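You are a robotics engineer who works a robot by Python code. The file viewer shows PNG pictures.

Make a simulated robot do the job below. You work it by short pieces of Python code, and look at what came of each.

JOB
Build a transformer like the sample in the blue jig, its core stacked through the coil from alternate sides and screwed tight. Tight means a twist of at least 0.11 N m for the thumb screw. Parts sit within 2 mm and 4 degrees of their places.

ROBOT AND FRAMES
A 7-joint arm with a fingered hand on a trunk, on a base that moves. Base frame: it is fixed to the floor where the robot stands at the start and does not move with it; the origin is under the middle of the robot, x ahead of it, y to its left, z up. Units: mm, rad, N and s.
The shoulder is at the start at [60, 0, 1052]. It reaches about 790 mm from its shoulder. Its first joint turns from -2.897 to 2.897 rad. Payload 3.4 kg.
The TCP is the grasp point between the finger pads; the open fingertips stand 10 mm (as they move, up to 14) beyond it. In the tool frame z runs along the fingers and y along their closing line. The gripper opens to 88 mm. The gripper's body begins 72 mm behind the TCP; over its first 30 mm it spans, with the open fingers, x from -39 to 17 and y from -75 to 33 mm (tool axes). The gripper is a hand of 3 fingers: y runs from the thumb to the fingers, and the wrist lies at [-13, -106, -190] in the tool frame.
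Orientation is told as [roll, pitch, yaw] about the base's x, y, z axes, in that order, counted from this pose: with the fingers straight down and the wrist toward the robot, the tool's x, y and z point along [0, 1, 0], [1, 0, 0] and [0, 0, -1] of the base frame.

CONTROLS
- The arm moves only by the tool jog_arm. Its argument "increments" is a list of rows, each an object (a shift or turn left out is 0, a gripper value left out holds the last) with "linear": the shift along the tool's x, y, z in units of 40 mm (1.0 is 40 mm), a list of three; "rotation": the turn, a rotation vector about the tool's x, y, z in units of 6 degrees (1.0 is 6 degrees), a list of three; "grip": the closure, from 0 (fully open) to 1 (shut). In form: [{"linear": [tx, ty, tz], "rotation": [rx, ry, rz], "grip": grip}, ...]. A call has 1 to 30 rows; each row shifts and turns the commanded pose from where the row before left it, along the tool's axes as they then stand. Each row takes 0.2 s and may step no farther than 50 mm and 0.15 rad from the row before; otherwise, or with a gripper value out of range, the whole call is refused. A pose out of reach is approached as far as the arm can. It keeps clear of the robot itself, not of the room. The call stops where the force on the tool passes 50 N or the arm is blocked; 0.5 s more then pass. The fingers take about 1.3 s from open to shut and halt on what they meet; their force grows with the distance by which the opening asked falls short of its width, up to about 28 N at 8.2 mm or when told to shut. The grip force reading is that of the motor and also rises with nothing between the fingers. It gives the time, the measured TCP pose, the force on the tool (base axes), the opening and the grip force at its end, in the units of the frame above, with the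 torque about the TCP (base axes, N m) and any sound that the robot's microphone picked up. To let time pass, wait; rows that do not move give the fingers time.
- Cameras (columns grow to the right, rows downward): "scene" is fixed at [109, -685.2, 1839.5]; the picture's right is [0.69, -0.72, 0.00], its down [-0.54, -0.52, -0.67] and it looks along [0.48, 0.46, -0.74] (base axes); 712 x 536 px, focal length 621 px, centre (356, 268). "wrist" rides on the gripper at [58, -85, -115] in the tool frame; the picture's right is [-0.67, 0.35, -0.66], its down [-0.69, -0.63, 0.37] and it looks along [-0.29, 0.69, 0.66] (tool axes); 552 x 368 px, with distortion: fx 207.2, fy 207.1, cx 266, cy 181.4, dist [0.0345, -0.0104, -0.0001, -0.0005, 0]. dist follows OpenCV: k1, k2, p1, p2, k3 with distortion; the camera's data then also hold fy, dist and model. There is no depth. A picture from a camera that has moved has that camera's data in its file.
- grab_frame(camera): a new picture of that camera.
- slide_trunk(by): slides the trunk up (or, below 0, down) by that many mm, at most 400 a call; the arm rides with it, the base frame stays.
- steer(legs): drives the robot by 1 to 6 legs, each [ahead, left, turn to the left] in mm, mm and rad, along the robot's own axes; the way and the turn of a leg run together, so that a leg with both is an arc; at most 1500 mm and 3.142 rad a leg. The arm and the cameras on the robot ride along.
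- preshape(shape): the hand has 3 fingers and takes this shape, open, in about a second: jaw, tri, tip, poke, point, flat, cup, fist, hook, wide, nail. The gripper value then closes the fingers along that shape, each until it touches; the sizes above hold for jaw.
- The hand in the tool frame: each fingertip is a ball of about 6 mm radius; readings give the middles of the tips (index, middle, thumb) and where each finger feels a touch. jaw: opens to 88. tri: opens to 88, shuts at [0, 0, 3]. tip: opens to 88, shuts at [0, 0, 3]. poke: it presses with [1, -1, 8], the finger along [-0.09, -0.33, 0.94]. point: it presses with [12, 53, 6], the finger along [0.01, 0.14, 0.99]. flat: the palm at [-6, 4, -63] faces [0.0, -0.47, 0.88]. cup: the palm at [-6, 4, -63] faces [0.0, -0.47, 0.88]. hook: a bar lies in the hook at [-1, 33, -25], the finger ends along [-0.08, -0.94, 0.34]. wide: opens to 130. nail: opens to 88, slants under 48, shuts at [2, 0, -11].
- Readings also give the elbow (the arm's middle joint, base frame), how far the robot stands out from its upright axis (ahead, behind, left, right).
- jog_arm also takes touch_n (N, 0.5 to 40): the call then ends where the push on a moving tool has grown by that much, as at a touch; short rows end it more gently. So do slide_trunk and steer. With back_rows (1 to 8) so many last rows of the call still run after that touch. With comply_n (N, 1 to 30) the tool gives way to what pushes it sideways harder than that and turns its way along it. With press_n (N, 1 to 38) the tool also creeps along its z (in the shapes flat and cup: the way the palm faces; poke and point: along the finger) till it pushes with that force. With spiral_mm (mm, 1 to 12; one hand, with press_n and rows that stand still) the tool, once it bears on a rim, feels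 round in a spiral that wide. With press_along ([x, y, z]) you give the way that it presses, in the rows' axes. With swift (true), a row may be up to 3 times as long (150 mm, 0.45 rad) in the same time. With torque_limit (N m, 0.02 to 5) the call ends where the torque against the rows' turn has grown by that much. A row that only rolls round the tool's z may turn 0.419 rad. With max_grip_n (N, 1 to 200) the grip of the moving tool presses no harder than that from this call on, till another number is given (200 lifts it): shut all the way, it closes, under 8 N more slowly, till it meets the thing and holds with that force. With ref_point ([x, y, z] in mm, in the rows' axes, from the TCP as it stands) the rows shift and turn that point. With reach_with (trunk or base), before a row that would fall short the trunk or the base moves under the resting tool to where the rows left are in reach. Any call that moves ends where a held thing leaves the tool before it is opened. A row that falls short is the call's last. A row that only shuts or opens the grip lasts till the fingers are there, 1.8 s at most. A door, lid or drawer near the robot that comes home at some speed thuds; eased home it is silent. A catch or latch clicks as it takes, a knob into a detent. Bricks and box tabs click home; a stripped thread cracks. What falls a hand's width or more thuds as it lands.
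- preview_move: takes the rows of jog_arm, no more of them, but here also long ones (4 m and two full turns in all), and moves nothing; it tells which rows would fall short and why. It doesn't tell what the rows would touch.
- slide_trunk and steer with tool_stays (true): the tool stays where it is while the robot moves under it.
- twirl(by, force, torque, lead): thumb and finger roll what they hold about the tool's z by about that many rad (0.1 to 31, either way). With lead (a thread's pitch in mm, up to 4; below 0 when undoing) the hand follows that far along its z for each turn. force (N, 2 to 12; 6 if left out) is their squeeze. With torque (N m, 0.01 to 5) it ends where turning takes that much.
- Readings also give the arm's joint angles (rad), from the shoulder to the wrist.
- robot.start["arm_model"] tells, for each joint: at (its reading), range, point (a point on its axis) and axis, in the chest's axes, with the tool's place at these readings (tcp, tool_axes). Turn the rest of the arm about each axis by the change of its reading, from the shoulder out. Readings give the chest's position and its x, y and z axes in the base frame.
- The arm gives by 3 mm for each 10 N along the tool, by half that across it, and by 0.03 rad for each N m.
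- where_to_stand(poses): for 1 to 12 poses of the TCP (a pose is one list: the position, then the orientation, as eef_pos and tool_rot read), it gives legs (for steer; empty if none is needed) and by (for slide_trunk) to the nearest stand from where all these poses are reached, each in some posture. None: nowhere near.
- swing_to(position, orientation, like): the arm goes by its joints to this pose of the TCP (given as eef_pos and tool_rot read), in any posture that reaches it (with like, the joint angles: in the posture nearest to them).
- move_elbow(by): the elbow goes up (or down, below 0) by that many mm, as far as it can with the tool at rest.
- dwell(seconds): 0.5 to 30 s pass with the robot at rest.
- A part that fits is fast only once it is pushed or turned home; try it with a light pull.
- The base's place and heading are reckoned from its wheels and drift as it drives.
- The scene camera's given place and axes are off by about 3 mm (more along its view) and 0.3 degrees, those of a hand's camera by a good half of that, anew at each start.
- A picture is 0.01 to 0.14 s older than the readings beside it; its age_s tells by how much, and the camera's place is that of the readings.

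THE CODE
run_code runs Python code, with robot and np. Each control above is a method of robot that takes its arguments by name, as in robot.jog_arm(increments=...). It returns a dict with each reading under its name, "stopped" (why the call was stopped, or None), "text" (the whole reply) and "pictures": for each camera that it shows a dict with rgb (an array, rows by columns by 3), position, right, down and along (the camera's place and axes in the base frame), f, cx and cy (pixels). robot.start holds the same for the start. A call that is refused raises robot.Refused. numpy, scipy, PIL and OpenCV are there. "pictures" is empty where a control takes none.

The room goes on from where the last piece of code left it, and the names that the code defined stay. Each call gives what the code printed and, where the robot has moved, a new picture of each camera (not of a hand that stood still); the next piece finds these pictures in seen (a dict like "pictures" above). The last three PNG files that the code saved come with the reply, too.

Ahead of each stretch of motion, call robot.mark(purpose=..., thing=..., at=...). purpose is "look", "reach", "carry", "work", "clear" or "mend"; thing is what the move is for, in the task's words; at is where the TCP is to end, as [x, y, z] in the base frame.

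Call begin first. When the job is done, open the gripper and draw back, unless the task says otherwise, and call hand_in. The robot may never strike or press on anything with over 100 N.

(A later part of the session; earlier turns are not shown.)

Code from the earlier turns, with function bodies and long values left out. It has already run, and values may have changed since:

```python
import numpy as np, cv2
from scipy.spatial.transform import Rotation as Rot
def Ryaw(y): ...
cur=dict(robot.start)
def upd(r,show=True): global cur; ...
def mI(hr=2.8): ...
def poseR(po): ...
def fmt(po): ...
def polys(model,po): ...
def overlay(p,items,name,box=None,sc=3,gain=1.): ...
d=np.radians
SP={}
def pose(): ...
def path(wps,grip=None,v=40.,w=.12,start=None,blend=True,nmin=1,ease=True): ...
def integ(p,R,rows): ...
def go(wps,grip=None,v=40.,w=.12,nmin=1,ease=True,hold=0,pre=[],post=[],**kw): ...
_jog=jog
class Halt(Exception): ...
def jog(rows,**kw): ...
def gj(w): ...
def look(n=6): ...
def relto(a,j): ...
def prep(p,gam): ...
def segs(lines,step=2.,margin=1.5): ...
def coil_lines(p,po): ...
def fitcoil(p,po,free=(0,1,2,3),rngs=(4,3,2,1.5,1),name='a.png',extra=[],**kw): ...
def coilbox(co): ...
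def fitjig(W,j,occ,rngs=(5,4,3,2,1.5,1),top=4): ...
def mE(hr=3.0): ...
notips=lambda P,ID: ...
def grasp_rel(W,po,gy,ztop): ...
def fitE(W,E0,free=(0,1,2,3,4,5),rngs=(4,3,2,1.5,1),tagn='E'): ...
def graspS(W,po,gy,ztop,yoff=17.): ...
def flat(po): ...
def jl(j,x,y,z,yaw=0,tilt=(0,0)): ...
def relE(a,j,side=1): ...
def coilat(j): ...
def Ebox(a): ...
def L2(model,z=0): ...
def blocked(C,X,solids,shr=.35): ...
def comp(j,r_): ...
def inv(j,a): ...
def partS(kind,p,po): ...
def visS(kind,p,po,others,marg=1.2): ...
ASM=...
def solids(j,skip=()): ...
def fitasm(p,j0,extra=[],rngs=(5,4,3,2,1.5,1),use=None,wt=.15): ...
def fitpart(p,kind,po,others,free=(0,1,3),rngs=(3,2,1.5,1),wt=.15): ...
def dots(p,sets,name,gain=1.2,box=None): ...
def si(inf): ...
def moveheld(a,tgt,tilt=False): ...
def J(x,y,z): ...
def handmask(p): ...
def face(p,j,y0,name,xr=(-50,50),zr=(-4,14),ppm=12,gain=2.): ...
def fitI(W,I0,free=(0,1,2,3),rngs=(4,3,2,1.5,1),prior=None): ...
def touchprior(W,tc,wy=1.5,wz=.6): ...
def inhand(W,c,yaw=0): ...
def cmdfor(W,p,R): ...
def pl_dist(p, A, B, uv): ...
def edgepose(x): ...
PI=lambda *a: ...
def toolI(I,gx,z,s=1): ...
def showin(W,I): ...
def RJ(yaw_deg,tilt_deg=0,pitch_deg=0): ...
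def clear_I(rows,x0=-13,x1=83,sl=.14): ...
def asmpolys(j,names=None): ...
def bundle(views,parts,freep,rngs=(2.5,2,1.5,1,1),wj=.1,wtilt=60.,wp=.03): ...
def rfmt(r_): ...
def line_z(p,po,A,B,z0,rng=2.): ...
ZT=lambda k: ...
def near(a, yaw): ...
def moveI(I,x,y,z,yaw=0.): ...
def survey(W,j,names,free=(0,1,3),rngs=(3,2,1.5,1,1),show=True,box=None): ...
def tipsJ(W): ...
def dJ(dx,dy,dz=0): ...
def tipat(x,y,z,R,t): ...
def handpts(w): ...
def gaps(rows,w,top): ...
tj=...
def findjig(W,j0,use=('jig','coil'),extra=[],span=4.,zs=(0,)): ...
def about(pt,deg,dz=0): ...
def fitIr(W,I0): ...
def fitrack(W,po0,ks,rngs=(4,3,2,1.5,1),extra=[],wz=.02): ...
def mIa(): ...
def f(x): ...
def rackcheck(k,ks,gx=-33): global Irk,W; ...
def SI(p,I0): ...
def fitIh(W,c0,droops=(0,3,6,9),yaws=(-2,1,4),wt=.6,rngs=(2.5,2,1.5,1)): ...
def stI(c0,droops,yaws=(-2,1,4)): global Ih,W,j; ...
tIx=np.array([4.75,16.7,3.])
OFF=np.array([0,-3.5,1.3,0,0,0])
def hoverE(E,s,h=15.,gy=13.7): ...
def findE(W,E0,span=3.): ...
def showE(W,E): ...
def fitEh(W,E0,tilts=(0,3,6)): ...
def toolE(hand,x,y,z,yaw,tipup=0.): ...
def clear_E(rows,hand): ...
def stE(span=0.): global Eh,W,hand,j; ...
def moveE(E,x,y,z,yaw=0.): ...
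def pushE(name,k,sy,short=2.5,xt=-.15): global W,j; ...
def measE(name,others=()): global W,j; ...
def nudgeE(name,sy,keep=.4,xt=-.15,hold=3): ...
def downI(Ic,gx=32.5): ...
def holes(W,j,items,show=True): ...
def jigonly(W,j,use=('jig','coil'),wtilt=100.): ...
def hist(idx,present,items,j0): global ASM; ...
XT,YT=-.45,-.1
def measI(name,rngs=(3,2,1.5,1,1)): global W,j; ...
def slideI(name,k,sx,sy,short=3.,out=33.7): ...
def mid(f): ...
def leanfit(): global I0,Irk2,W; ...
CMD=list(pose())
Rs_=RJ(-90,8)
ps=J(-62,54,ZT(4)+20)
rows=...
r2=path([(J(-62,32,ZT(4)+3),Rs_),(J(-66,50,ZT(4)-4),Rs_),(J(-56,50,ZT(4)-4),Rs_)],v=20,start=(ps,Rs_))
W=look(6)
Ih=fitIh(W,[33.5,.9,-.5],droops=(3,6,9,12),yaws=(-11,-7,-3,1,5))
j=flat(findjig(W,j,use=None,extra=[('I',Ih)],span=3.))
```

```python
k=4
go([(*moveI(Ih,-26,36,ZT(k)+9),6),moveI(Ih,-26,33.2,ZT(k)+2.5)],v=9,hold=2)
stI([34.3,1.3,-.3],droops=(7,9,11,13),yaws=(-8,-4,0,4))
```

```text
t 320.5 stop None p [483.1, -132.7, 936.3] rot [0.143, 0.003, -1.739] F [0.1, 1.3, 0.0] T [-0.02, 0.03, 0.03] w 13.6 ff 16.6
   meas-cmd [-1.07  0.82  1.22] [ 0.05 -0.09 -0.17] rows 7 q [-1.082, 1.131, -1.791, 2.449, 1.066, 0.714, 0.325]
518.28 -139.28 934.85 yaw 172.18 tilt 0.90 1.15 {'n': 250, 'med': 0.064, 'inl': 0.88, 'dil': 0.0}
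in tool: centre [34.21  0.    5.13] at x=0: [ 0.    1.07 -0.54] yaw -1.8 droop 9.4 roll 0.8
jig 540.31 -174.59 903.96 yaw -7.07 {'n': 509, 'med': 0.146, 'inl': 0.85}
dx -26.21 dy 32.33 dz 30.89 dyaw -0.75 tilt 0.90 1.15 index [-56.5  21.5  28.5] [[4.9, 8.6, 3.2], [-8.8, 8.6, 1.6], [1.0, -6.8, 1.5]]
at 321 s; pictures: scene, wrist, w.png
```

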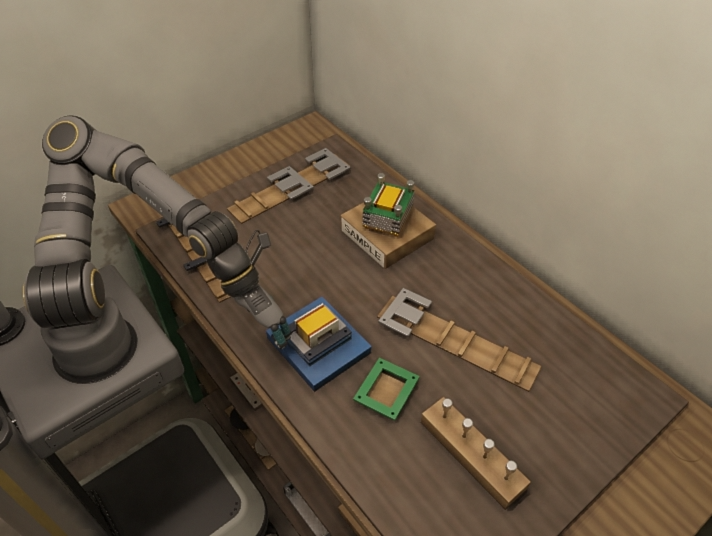

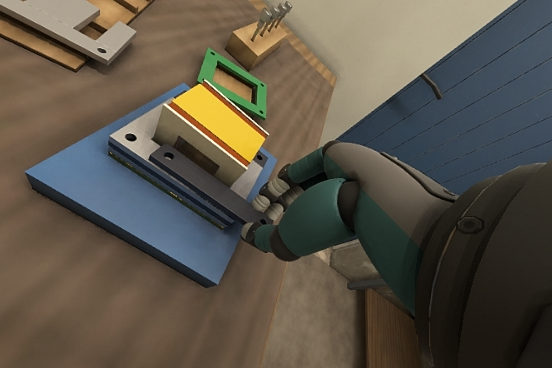

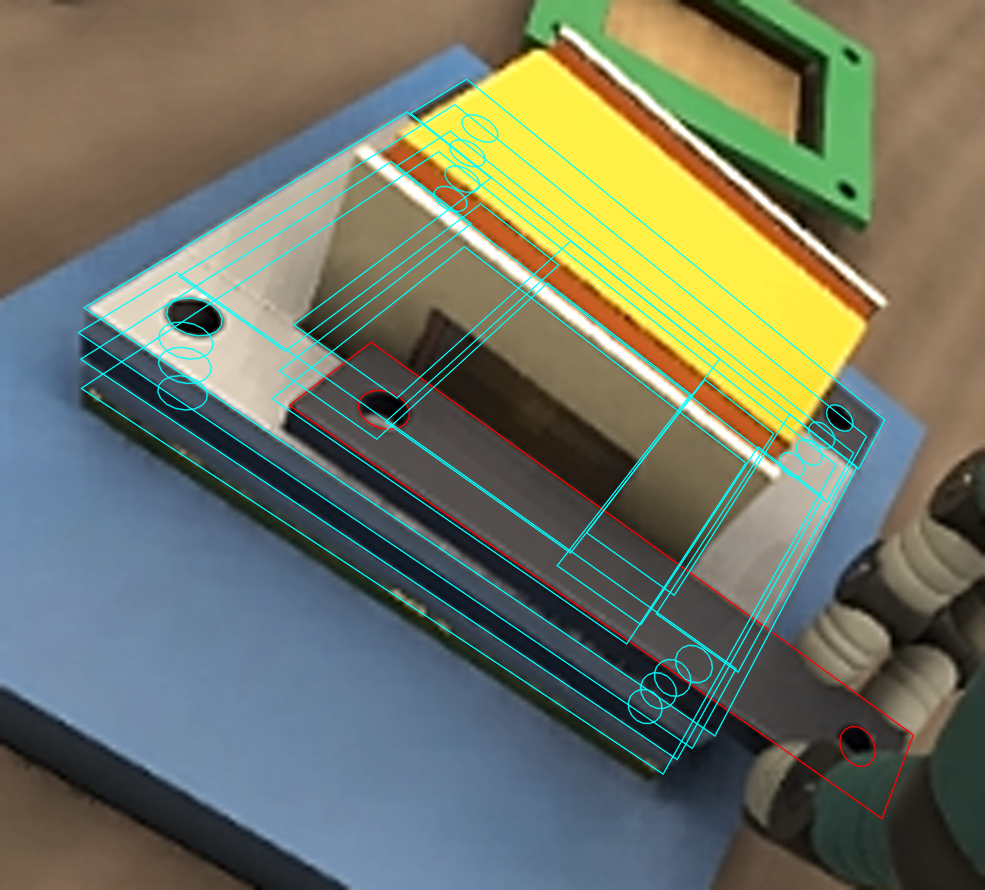

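```python
go([(dJ(0,.3,-2.2),CMD[1])],v=2,ease=False,hold=2,post=[])
jog([{'grip':gj(23)},{},{}])
ASM['I4']=(ASM['I3'][0],np.array([-26.2,32.6,ZT(4),d(-.75),0,0]))
measI('I4')
```

```text
t 322.0 stop None p [483.4, -132.6, 933.7] rot [0.143, 0.003, -1.739] F [0.4, -0.4, 0.0] T [0.0, 0.02, 0.0] w 13.1 ff 14.4
   meas-cmd [-0.81  0.62  0.82] [ 0.05 -0.09 -0.17] rows 4 q [-1.084, 1.131, -1.784, 2.452, 1.072, 0.707, 0.325]
t 323.5 stop None p [483.4, -132.7, 933.7] rot [0.143, 0.003, -1.739] F [-0.4, -0.3, -0.1] T [-0.01, -0.01, 0.03] w 23.1 ff 0.0
   meas-cmd [-0.81  0.52  0.82] [ 0.05 -0.09 -0.17] rows 3 q [-1.084, 1.131, -1.784, 2.452, 1.072, 0.707, 0.325]
jig 540.42 -174.68 903.85 yaw -7.02 tilt 0.09 -0.24
  I4 dx -26.05 dy 32.30 dz 28.80 dyaw -1.26 (112, 0.12)
  I4- x -65.99 y 33.14 r 2.95 n 13 | per mm of z: 0.41 0.68
  I4+ x 13.87 y 31.28 r 3.03 n 16 | per mm of z: -0.24 0.70
index [-56.5   17.38  26.69] None
by holes dx -26.06 dy 32.21 dz 28.80 dyaw -1.33
at 324 s; pictures: scene, wrist, w.png
```

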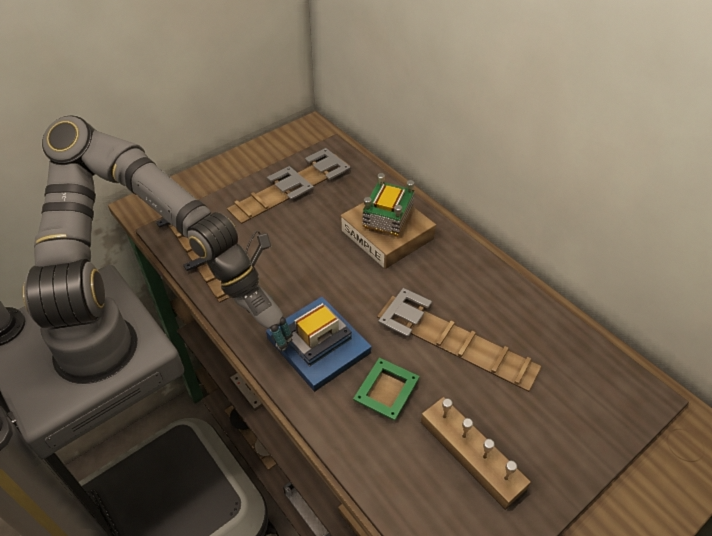

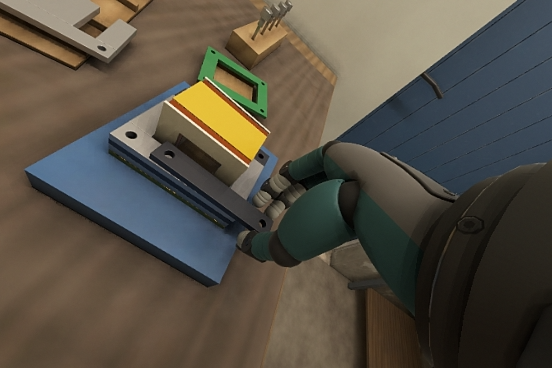

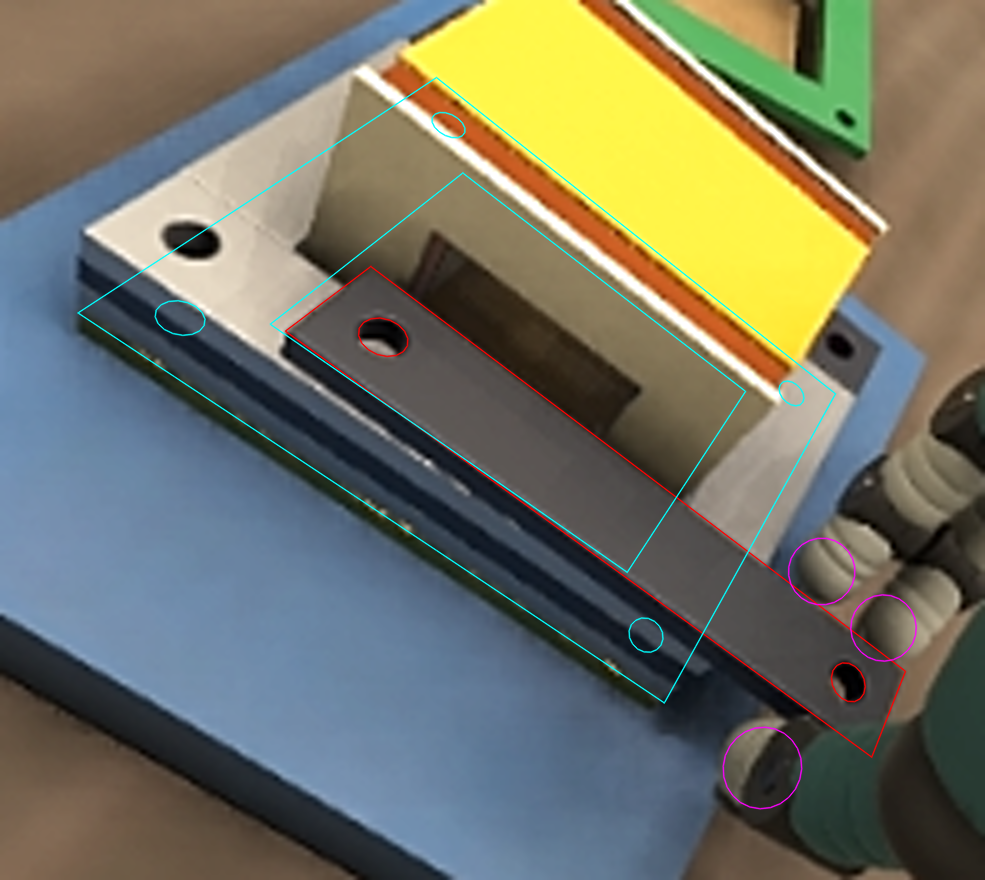

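```python
slideI('I4',4,-1,1)
```

```text
t 324.8 stop None p [456.7, -122.9, 932.2] rot [0.143, 0.003, -1.739] F [-0.5, 0.2, -0.5] T [0.01, 0.0, -0.05] w 23.1 ff 0.0
   meas-cmd [-29.53  -4.87   1.21] [ 0.05 -0.09 -0.17] rows 15 q [-1.169, 1.127, -1.85, 2.562, 1.07, 0.689, 0.278]
jig 539.67 -170.90 905.98 yaw -6.48 tilt 0.01 -0.02
  I4 dx -3.13 dy 32.94 dz 28.80 dyaw -1.36 (52, 0.27)
  I4- x -41.80 y 34.14 r 2.21 n 11 | per mm of z: 0.25 0.80
  I4+ x 36.90 y 31.89 r 3.02 n 11 | per mm of z: -0.42 0.82
index [-54.86  29.54  22.68] None
by holes dx -2.45 dy 33.02 dz 28.80 dyaw -1.64
at 325 s; pictures: scene, wrist, w.png
```

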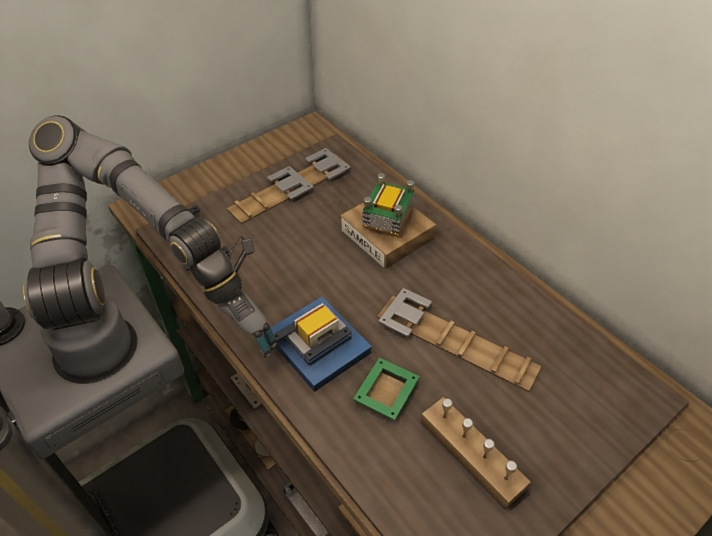

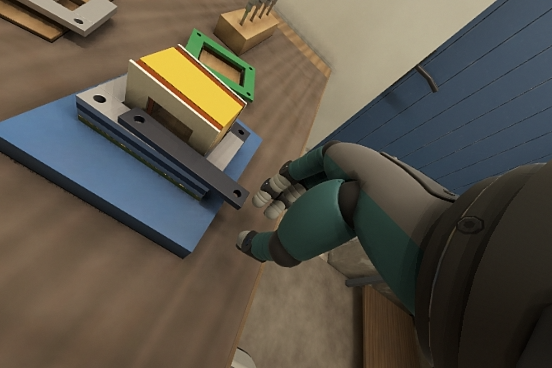

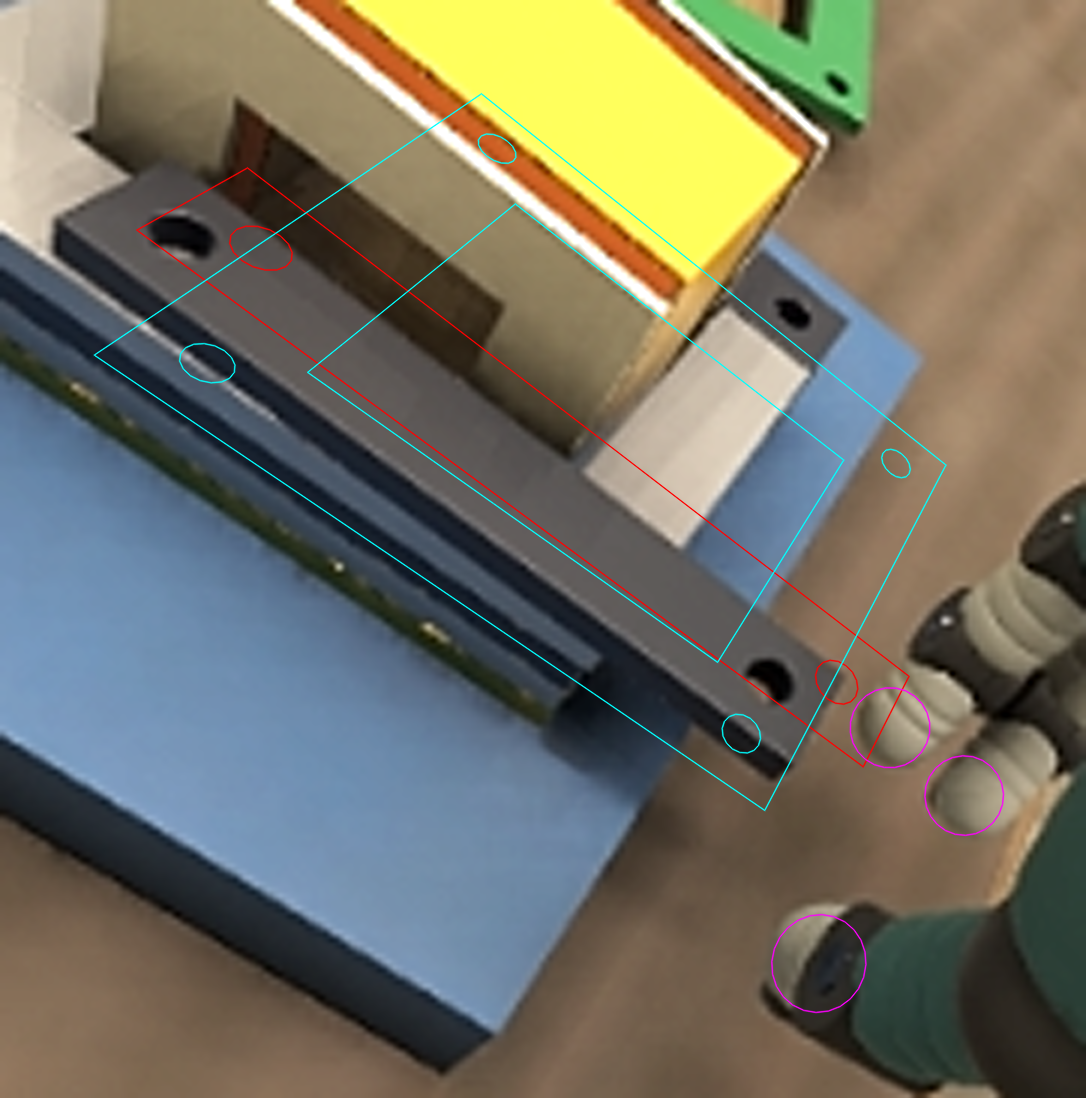

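```python
print([l for l in cur['text'].split('\n') if 'reach' in l or 'short' in l])
CMD=list(pose())
def jog(rows,**kw):
    global CMD
    r=_jog(rows,**kw)
    if 'out of reach' in r['text']: CMD=list(pose());raise Halt('fell short')
    if r['stopped'] and not(('touch_n' in kw or 'torque_limit' in kw) and 'left the tool' not in r['stopped']): raise Halt(r['stopped'])
    return r
j=np.array([540.42,-174.68,903.85,d(-7.02),0,0]);ASM['I4'][1][[0,1,3]]=[-26.06,32.21,d(-1.33)]
W=look(8);prep(W,1.);j=flat(findjig(W,j,use=None,span=2.));measI('I4')
```

```text
['out of reach, approached as far as the arm can: row 5 (row 5: joint 4 at its end (1 is at the shoulder); short by 7.0 mm and 0.0 rad)']
jig 539.73 -175.55 904.21 yaw -7.10 {'n': 688, 'med': 0.143, 'inl': 0.88}
jig 539.75 -175.55 904.19 yaw -7.02 tilt 0.06 -0.13
  I4 dx -26.14 dy 32.31 dz 28.80 dyaw -1.31 (141, 0.13)
  I4- x -66.28 y 32.84 r 2.78 n 16 | per mm of z: 0.18 0.75
  I4+ x 13.96 y 31.18 r 2.90 n 16 | per mm of z: -0.47 0.77
index [-84.5   25.19  25.68] None
by holes dx -26.16 dy 32.01 dz 28.80 dyaw -1.18
at 325 s; pictures: w.png
```

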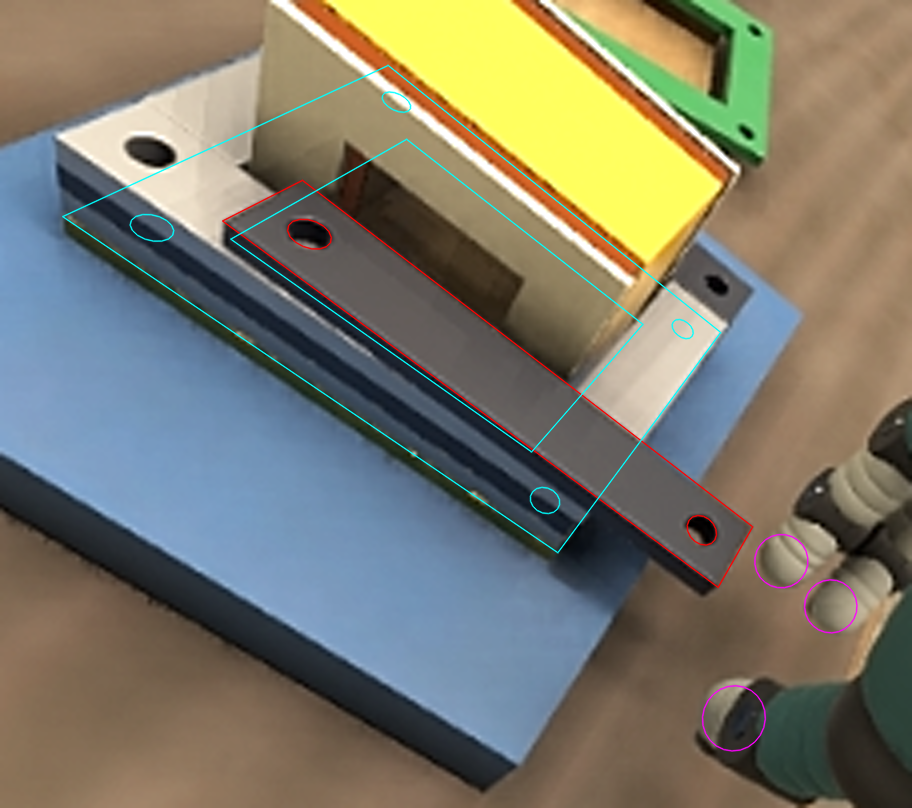

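```python
def slideI(name,k,sx,sy,short=3.,out=33.7,R=None,back=11.5):
    r_=ASM[name][1];t=tj(W,tIx);R=CMD[1] if R is None else R;xe=r_[0]+sx*48;ye=r_[1]+sx*48*np.sin(r_[3]);o=sy*.4;zz=ZT(k)-6+2.0
    P=lambda x,y,z:dJ(x-t[0],y-t[1],z-t[2])+(CMD[1]-R)@tIx
    robot.mark(purpose='work',thing='I lamination',at=[float(a) for a in P(sx*53+XT,sy*32,zz)])
    pre=[(P(xe+sx*back,t[1]-sy*.5,t[2]),R,6)] if sx*(t[0]-xe)<8 else []
    rows=path(pre+[(P(xe+sx*back,ye+o,zz),R,3),(P(xe+sx*8.5,ye+o,zz),R)],v=13,w=.04,start=tuple(CMD))
    st=integ(CMD[0],CMD[1],rows)[-1];x0=xe+sx*4.9;x1=XT+sx*(52.9+short);X=lambda f:x0+f*(x1-x0)
    rows+=path([(P(X(0),ye+o,zz),R,1),(P(X(.35),sy*out+o,zz),R,2),(P(X(.68),sy*out+o,zz),R,2),(P(x1,sy*32.4+YT+o,zz),R)],v=5,start=st)+[{},{}]
    tx=robot.preview_move(increments=rows)['text'];assert 'every row' in tx,tx
    jog(rows);r_[[0,1,3]]=[XT+sx*short,sy*32.1,0];measI(name)
Rn=CMD[1]@Rot.from_euler('y',d(-5)).as_matrix();print(CMD[1][:,2],Rn[:,2])
ASM['I4'][1][[1,3]]=[32.15,d(-1.3)]
slideI('I4',4,-1,1,R=Rn,back=10.5,out=33.5)
```

```text
[ 0.14099896 -0.02093089 -0.98978846] [ 0.05541999 -0.00637255 -0.9984428 ]
t 327.5 stop None p [485.6, -117.4, 931.3] rot [0.052, -0.003, -1.739] F [-0.8, 0.4, -0.3] T [-0.01, -0.01, -0.01] w 23.1 ff 0.2
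   meas-cmd [-0.17  1.53 -0.46] [-0.3   0.27 -0.  ] rows 13 q [-1.115, 1.206, -1.773, 2.41, 0.977, 0.805, 0.421]
jig 539.10 -176.17 903.71 yaw -7.03 tilt 0.03 -0.17
  I4 dx -2.38 dy 32.65 dz 28.80 dyaw -0.01 (133, 0.1)
  I4- x -42.44 y 32.53 r 2.91 n 16 | per mm of z: 0.33 0.86
  I4+ x 37.62 y 32.47 r 2.99 n 16 | per mm of z: -0.36 0.86
index [-55.8   33.38  25.35] None
by holes dx -2.41 dy 32.50 dz 28.80 dyaw -0.05
at 328 s; pictures: scene, wrist, w.png
```

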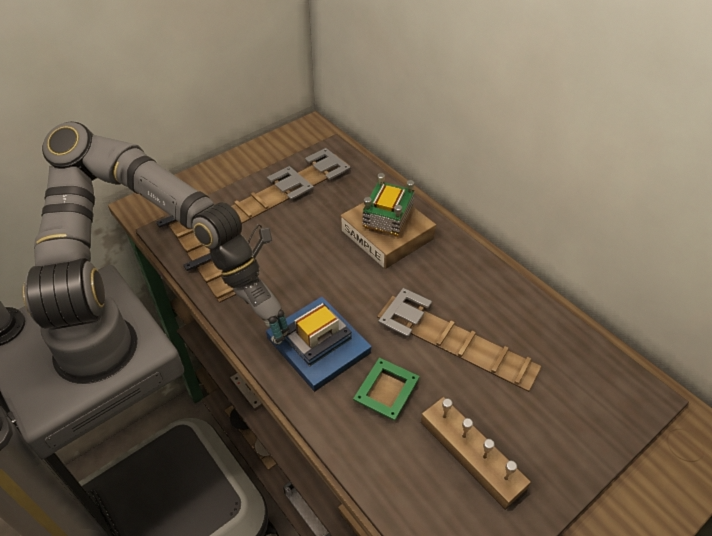

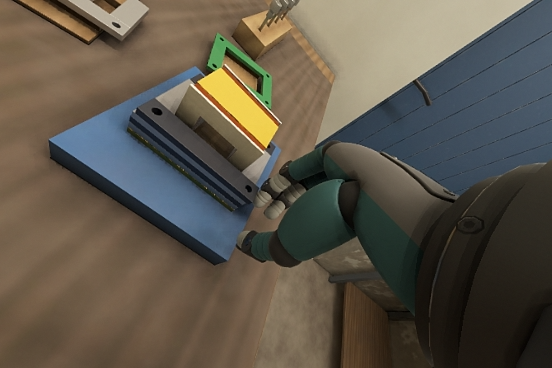

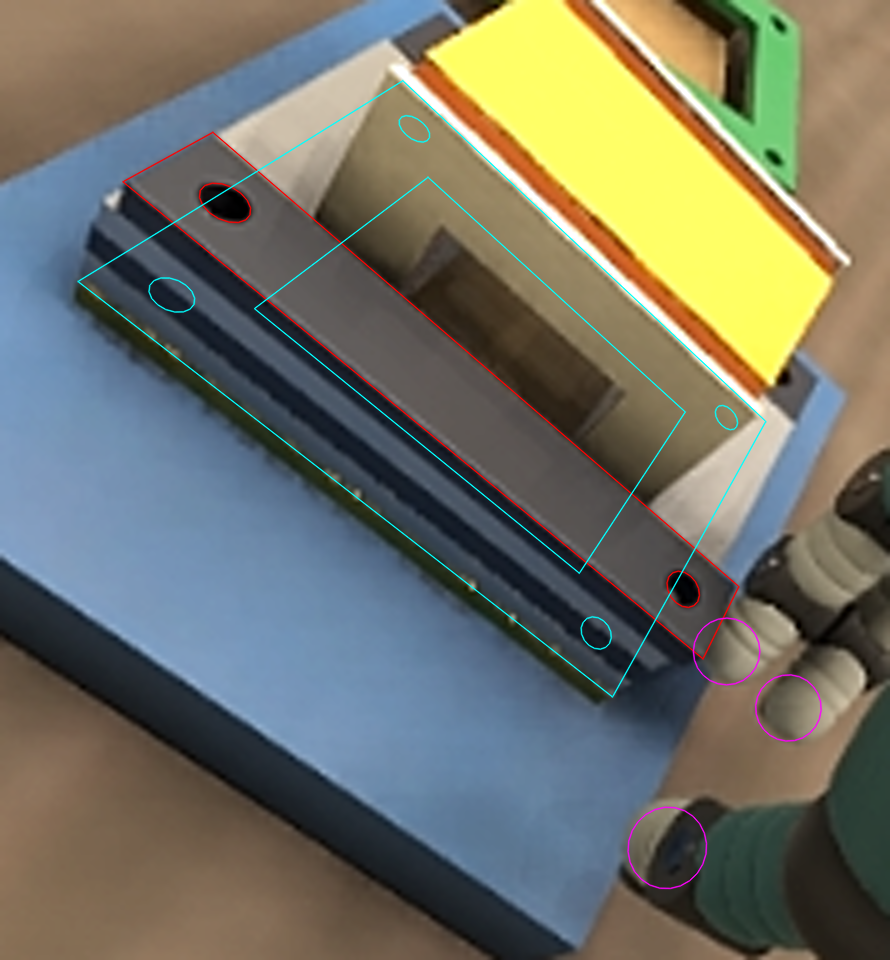

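```python
go([(dJ(1.9,0),CMD[1])],v=1.6,ease=False,hold=3)
ASM['I4'][1][0]=-.45
measI('I4')
h=holes(W,j,[('I3-',-40.6,-32.1,ZT(3))])
```

```text
t 328.6 stop None p [487.4, -117.6, 932.3] rot [0.052, -0.003, -1.739] F [-0.1, 0.1, 0.3] T [-0.03, 0.01, -0.03] w 23.2 ff 0.0
   meas-cmd [-0.26  1.56  0.54] [-0.3   0.27 -0.  ] rows 5 q [-1.112, 1.208, -1.772, 2.405, 0.977, 0.806, 0.424]
jig 539.32 -176.18 903.58 yaw -7.00 tilt 0.02 -0.13
  I4 dx -0.67 dy 32.77 dz 28.80 dyaw -0.06 (133, 0.09)
  I4- x -40.63 y 32.75 r 2.95 n 16 | per mm of z: 0.33 0.86
  I4+ x 39.34 y 32.61 r 3.01 n 16 | per mm of z: -0.36 0.86
index [-54.09  33.4   25.48] None
by holes dx -0.64 dy 32.68 dz 28.80 dyaw -0.10
at 329 s; pictures: scene, wrist, w.png
```

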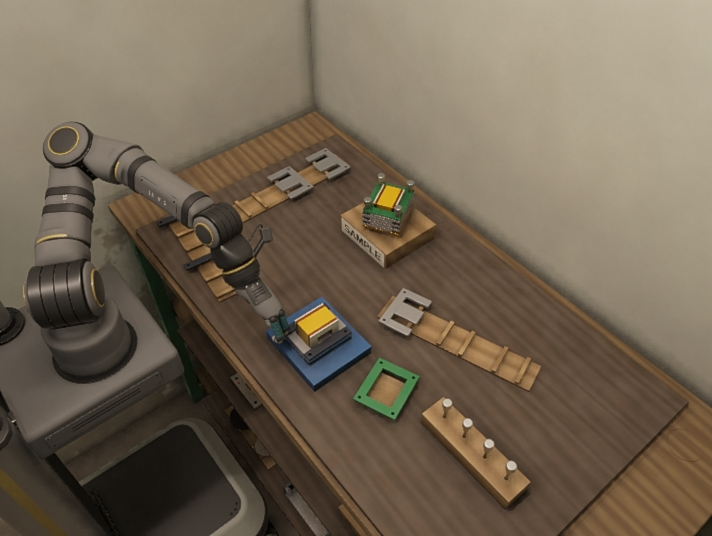

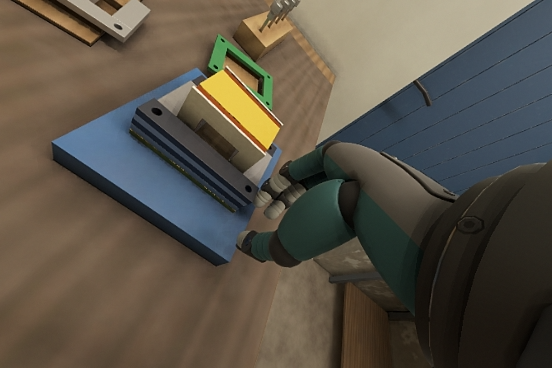

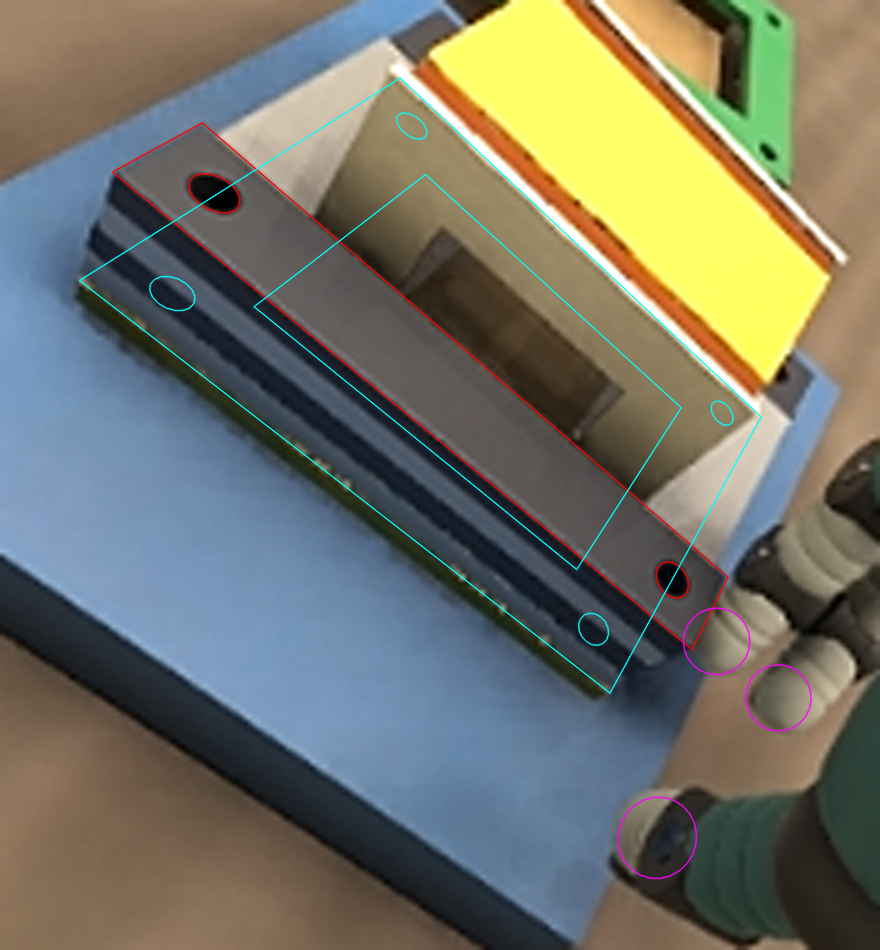

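```python
L0=(CMD[0]-j[:3])@poseR(j);print(L0)
R=RJ(6.25);zt=ZT(4)-6+4.9
rows=path([(J(L0[0]-5,L0[1]+3,L0[2]+3),CMD[1],3),(J(-48,74,38),RJ(-65,0),15),(J(-8,76,36),RJ(-10),12),(J(1,66,zt+2),R,5),(J(.5,57,zt),R)],grip=(gj(66),5),v=20,w=.14,start=tuple(CMD))
print(len(rows));gaps(rows,24,29);gaps(rows,66,29)
print(robot.preview_move(increments=rows)['text'][:600])
```

```text
[-58.22261676  50.30982478  28.17727684]
15
tcp xyz | gap to coil, stack, jig
[[-62 -58 -54 -49 -44 -39 -33 -28 -22 -17 -11  -6  -2   1   0]
 [ 55  61  66  70  73  74  75  75  75  75  75  73  69  63  57]
 [ 32  34  35  37  37  37  37  37  37  36  36  34  32  29  28]
 [ 16   6  -1   3   1   3   6   9  13  17  22  25  28  26  20]
 [  4   0   5   6   8  10  11  12  13  15  17  17  15  11   4]
 [ 22  24  27  28  29  29  29  29  28  27  26  24  22  19  18]]
tcp xyz | gap to coil, stack, jig
[[-62 -58 -54 -49 -44 -39 -33 -28 -22 -17 -11  -6  -2   1   0]
 [ 55  61  66  70  73  74  75  75  75  75  75  73  69  63  57]
 [ 32  34  35  37  37  37  37  37  37  36  36  34  32  29  28]
 [ 16   5  -5  -3  -5  -2   2   5  10  15  20  26  31  26  20]
 [  4  -3  -2  -1   0   0   0   2   5   8  12  15  15  12   5]
 [ 24  25  27  28  29  29  29  29  29  28  27  25  22  19  18]]
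every row is in reach
fingertips at the last pose, as now bent (base frame): [[564.0, -113.0, 927.0], [563.0, -127.0, 928.0], [529.0, -118.0, 930.0]]
at 329 s; pictures: scene, wrist
```

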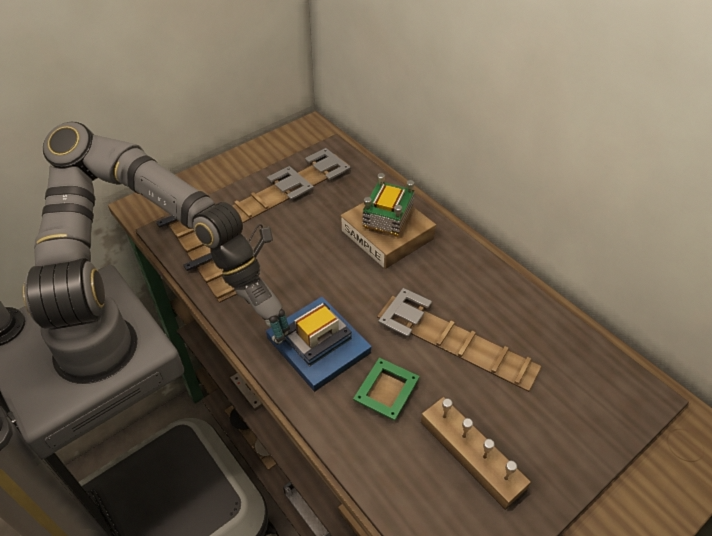

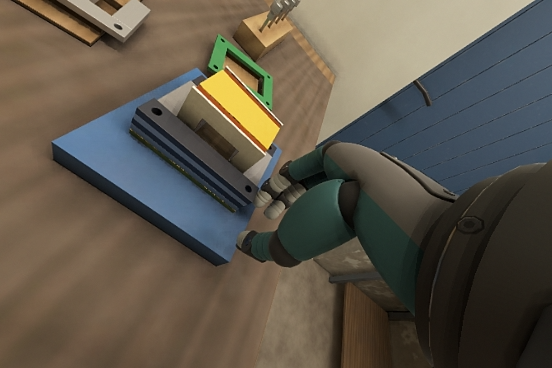

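```python
rows=path([(J(L0[0]-5,L0[1]+3,L0[2]+3),CMD[1],3),(J(L0[0]-4,92,38),CMD[1],14),(J(-25,96,38),RJ(-45),15),(J(1,76,zt+5),R,10),(J(.5,57,zt),R)],grip=(gj(66),7),v=22,w=.145,start=tuple(CMD))
print(len(rows));gaps(rows,24,29);gaps(rows,66,29)
print(robot.preview_move(increments=rows)['text'][:600])
```

```text
16
tcp xyz | gap to coil, stack, jig
[[-63 -63 -57 -50 -44 -38 -32 -27 -22 -17 -13  -9  -5  -1   1   0]
 [ 59  80  91  93  94  95  94  94  92  90  87  84  80  75  64  57]
 [ 32  36  38  38  38  38  38  37  37  36  36  35  34  32  30  28]
 [ 19  21  21  21  19  19  21  23  25  27  29  31  34  35  27  20]
 [  6  16  23  23  23  24  25  25  25  25  25  25  24  21  12   4]
 [ 22  28  29  29  30  30  30  29  29  28  27  27  25  22  20  18]]
tcp xyz | gap to coil, stack, jig
[[-63 -63 -57 -50 -44 -38 -32 -27 -22 -17 -13  -9  -5  -1   1   0]
 [ 59  80  91  93  94  95  94  94  92  90  87  84  80  75  64  57]
 [ 32  36  38  38  38  38  38  37  37  36  36  35  34  32  30  28]
 [ 19  20  15  15  13  14  16  18  21  23  26  30  35  38  27  20]
 [  6   7   9  10  11  13  14  15  17  18  19  21  22  22  12   5]
 [ 24  28  29  30  30  30  30  29  29  28  27  27  25  22  20  18]]
every row is in reach
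fingertips at the last pose, as now bent (base frame): [[564.0, -113.0, 927.0], [563.0, -127.0, 928.0], [529.0, -118.0, 929.0]]
at 329 s; pictures: scene, wrist
```

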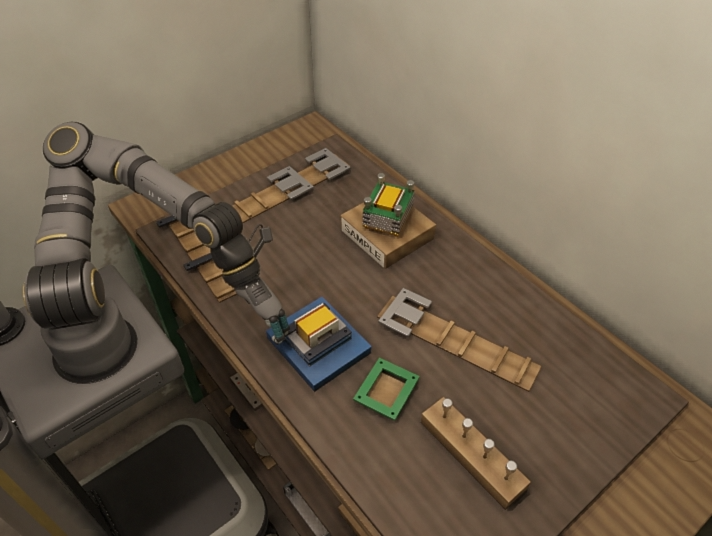

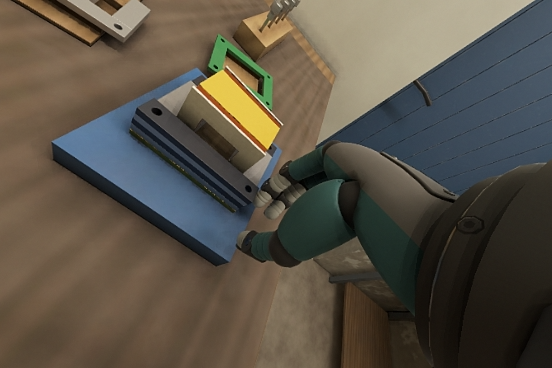

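```python
robot.mark(purpose='work',thing='I lamination',at=[float(a) for a in J(.5,50.6,zt)])
pre=path([(dJ(-3.5,0,1),CMD[1])],v=5,start=tuple(CMD))
go([(J(L0[0]-6,L0[1]+6,L0[2]+4),CMD[1],3),(J(L0[0]-4,92,38),CMD[1],14),(J(-25,96,38),RJ(-45),15),(J(1,76,zt+5),R,10),(J(.5,57.5,zt),R)],grip=(gj(66),7),v=22,w=.145,pre=pre,hold=2)
W=look(8);prep(W,1.);j=flat(findjig(W,j,use=None,span=2.));print(tipsJ(W), ((W['tp']-j[:3])@poseR(j)).round(2),cur['elbow'])
h=holes(W,j,[('I4-',-40.6,32.7,ZT(4)),('I4+',39.3,32.6,ZT(4)),('I3-',-40.6,-32.1,ZT(3))])
overlay(W,[asmpolys(j)],'w.png',gain=1.3)
```

```text
t 332.5 stop None p [547.0, -118.8, 930.8] rot [-0.002, 0.002, -0.015] F [-0.7, 0.4, 0.2] T [0.0, -0.02, 0.01] w 65.2 ff 0.0
   meas-cmd [ 0.18  0.37 -0.48] [-0.11  0.12 -0.11] rows 19 q [-1.436, -0.161, -2.166, 2.234, 0.771, 0.504, -1.499]
jig 541.47 -174.89 905.13 yaw -6.96 {'n': 343, 'med': 0.098, 'inl': 0.91}
[[ 35.9  64.7  22.6]
 [ 38.1  52.   23. ]
 [-40.7  52.5  24.1]] [-1.44 55.96 26.15] [257.0, 43.3, 1303.8]
  I4- x -40.69 y 32.59 r 3.05 n 10 | per mm of z: -0.46 0.64
  I3- x -40.68 y -32.16 r 2.97 n 16 | per mm of z: -0.44 1.15
at 333 s; pictures: scene, wrist, w.png
```

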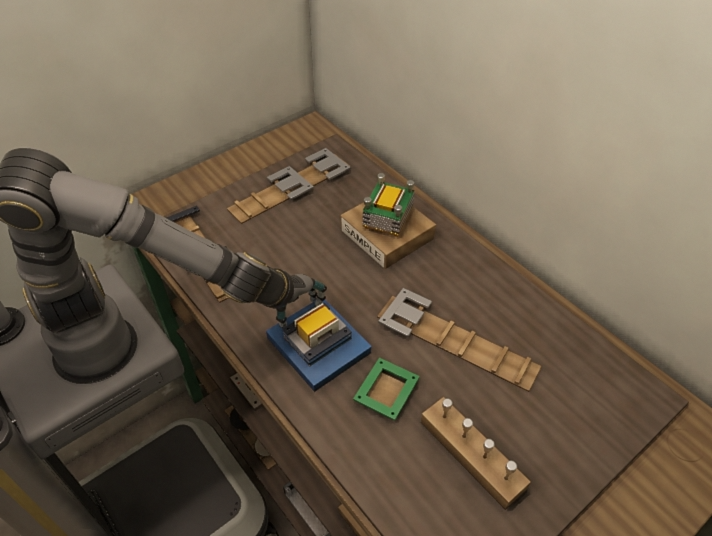

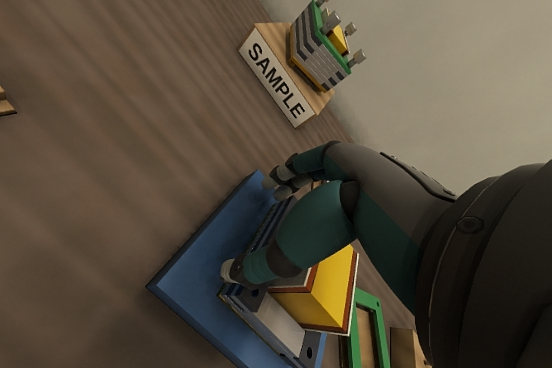

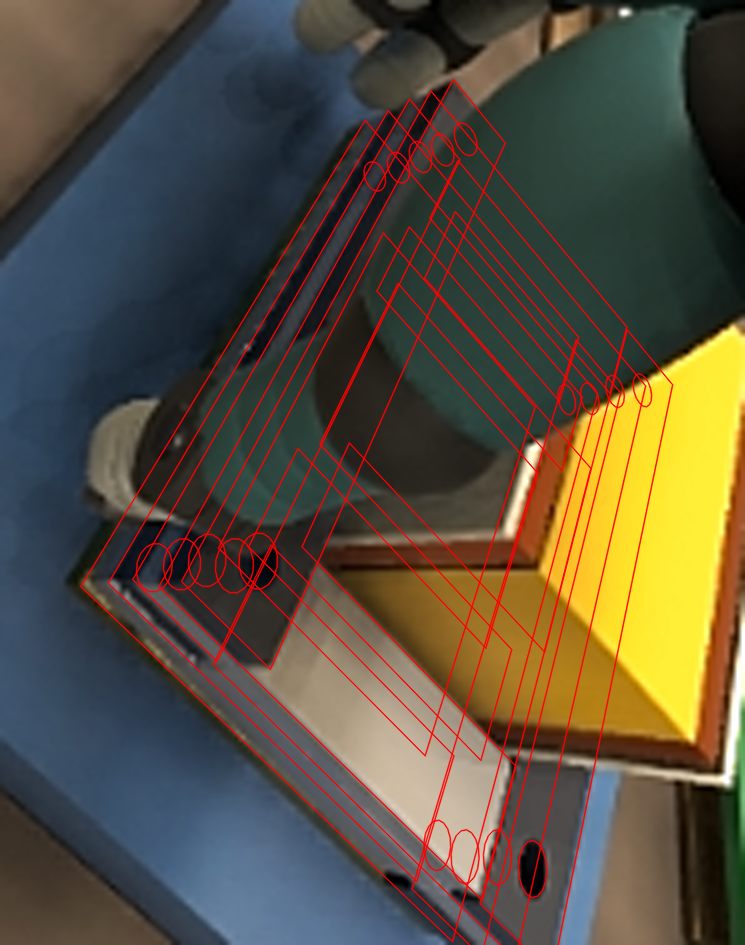

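```python
go([(dJ(.5,-2,1.4),CMD[1],1),(dJ(.5,-5.7,1.5),CMD[1])],v=1.9,ease=False,hold=3)
W=look(8);prep(W,1.);j=flat(findjig(W,j,use=None,span=1.));print(tipsJ(W), ((W['tp']-j[:3])@poseR(j)).round(2),cur.get('touch'))
ASM['I4'][1][1]=32.
measE('E3',('I4',))
overlay(W,[polys(mI(3),comp(j,ASM['I4'][1]))],'w.png',gain=1.8,box=(200,170,330,340),sc=6)
```

```text
t 334.0 stop None p [545.2, -124.5, 931.9] rot [-0.002, 0.002, -0.015] F [0.7, 1.1, 0.5] T [-0.04, 0.0, 0.0] w 65.2 ff 0.1
   meas-cmd [-1.43  0.39 -0.88] [-0.11  0.12 -0.11] rows 7 q [-1.438, -0.171, -2.176, 2.215, 0.745, 0.513, -1.485]
jig 541.81 -175.17 904.67 yaw -6.92 {'n': 335, 'med': 0.087, 'inl': 0.93}
[[ 36.1  59.3  24.5]
 [ 38.3  46.5  25. ]
 [-40.5  47.   26.1]] [-1.28 50.49 28.11] [None, [-13.7, 38.0, 5.3], None]
jig 541.83 -175.22 904.47 yaw -6.94 tilt -0.02 -0.06
  coil dx 0.15 dy -0.39 dz -7.65 dyaw 0.06 (105, 0.12)
  E3 dx -0.20 dy -0.55 dz 22.80 dyaw 0.13 (51, 0.08)
  I4 dx -2.14 dy 31.26 dz 28.80 dyaw -0.26 (35, 0.07)
[[36.1, 59.3, 24.7], [38.2, 46.6, 25.2], [-40.6, 47.1, 26.3]] [None, [-13.7, 38.0, 5.3], None]
at 334 s; pictures: scene, wrist, w.png
```

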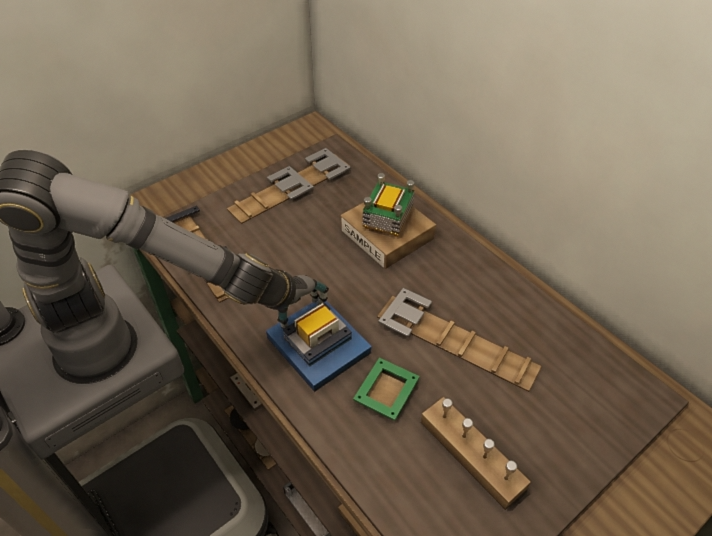

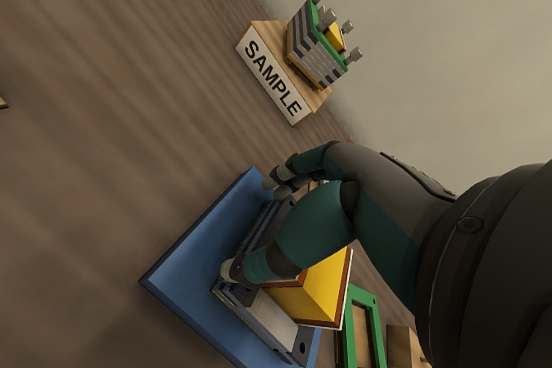

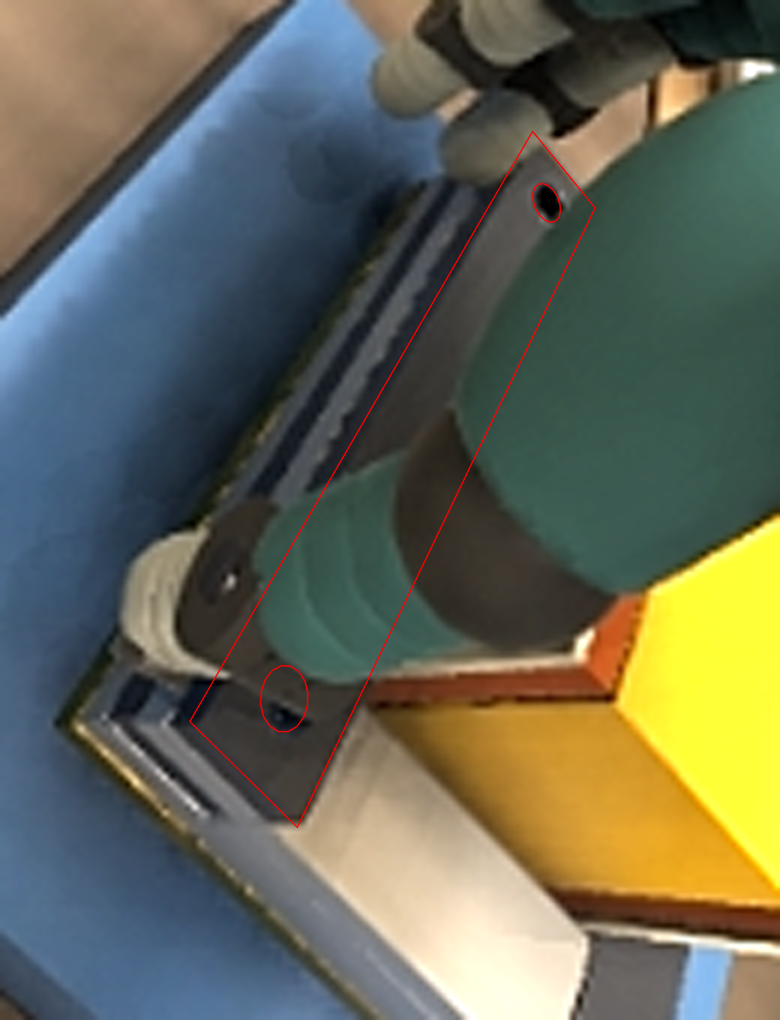

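```python
ASM['I4'][1][[0,1,3]]=[-.65,31.9,0];ASM['E3'][1][[0,1,3]]=[-.3,-.1,0]
E=SP['EL2']+OFF;p,R=hoverE(E,-1,17)
robot.mark(purpose='reach',thing='E lamination',at=[float(a) for a in p-[0,0,15]])
rows=path([(dJ(0,9,2),CMD[1],5),(J(45,100,45),RJ(12))],v=25,start=tuple(CMD))
gaps(rows,66,29);jog(rows+[{}])
W=look(8);prep(W,1.);j=flat(findjig(W,j,use=None,span=1.5));measI('I4')
j_=jigonly(W,j);print(fmt(j_));h=holes(W,j_,[('I4-',-40.6,31.9,ZT(4)),('I4+',39.3,31.9,ZT(4)),('I3-',-40.6,-32.1,ZT(3))])
```

```text
tcp xyz | gap to coil, stack, jig
[[  1  15  30  40  45]
 [ 61  74  87  96 100]
 [ 31  35  40  43  45]
 [ 24  35  47  55  60]
 [  9  21  33  42  46]
 [ 21  25  30  35  38]]
t 335.5 stop None p [597.5, -80.2, 950.0] rot [-0.002, -0.004, 0.089] F [0.4, 0.2, 0.3] T [0.02, 0.02, -0.02] w 65.2 ff 0.0
   meas-cmd [-1.08  1.19  0.53] [-0.09 -0.24  0.04] rows 6 q [-1.59, -0.195, -2.121, 2.142, 0.609, 0.497, -1.272]
jig 540.63 -175.64 904.68 yaw -7.15 {'n': 192, 'med': 0.164, 'inl': 0.89}
jig 540.78 -175.71 904.39 yaw -7.00 tilt 0.01 -0.08
  I4 dx -0.36 dy 31.54 dz 28.80 dyaw 0.17 (71, 0.14)
  I4+ x 39.72 y 31.61 r 2.96 n 16 | per mm of z: -0.68 0.82
index [ 61.22 108.79  42.13] None
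540.74 -175.70 904.37 yaw -6.97 tilt 0.03 -0.10
  I4+ x 39.79 y 31.65 r 2.95 n 16 | per mm of z: -0.68 0.82
at 336 s; pictures: scene, wrist, w.png
```

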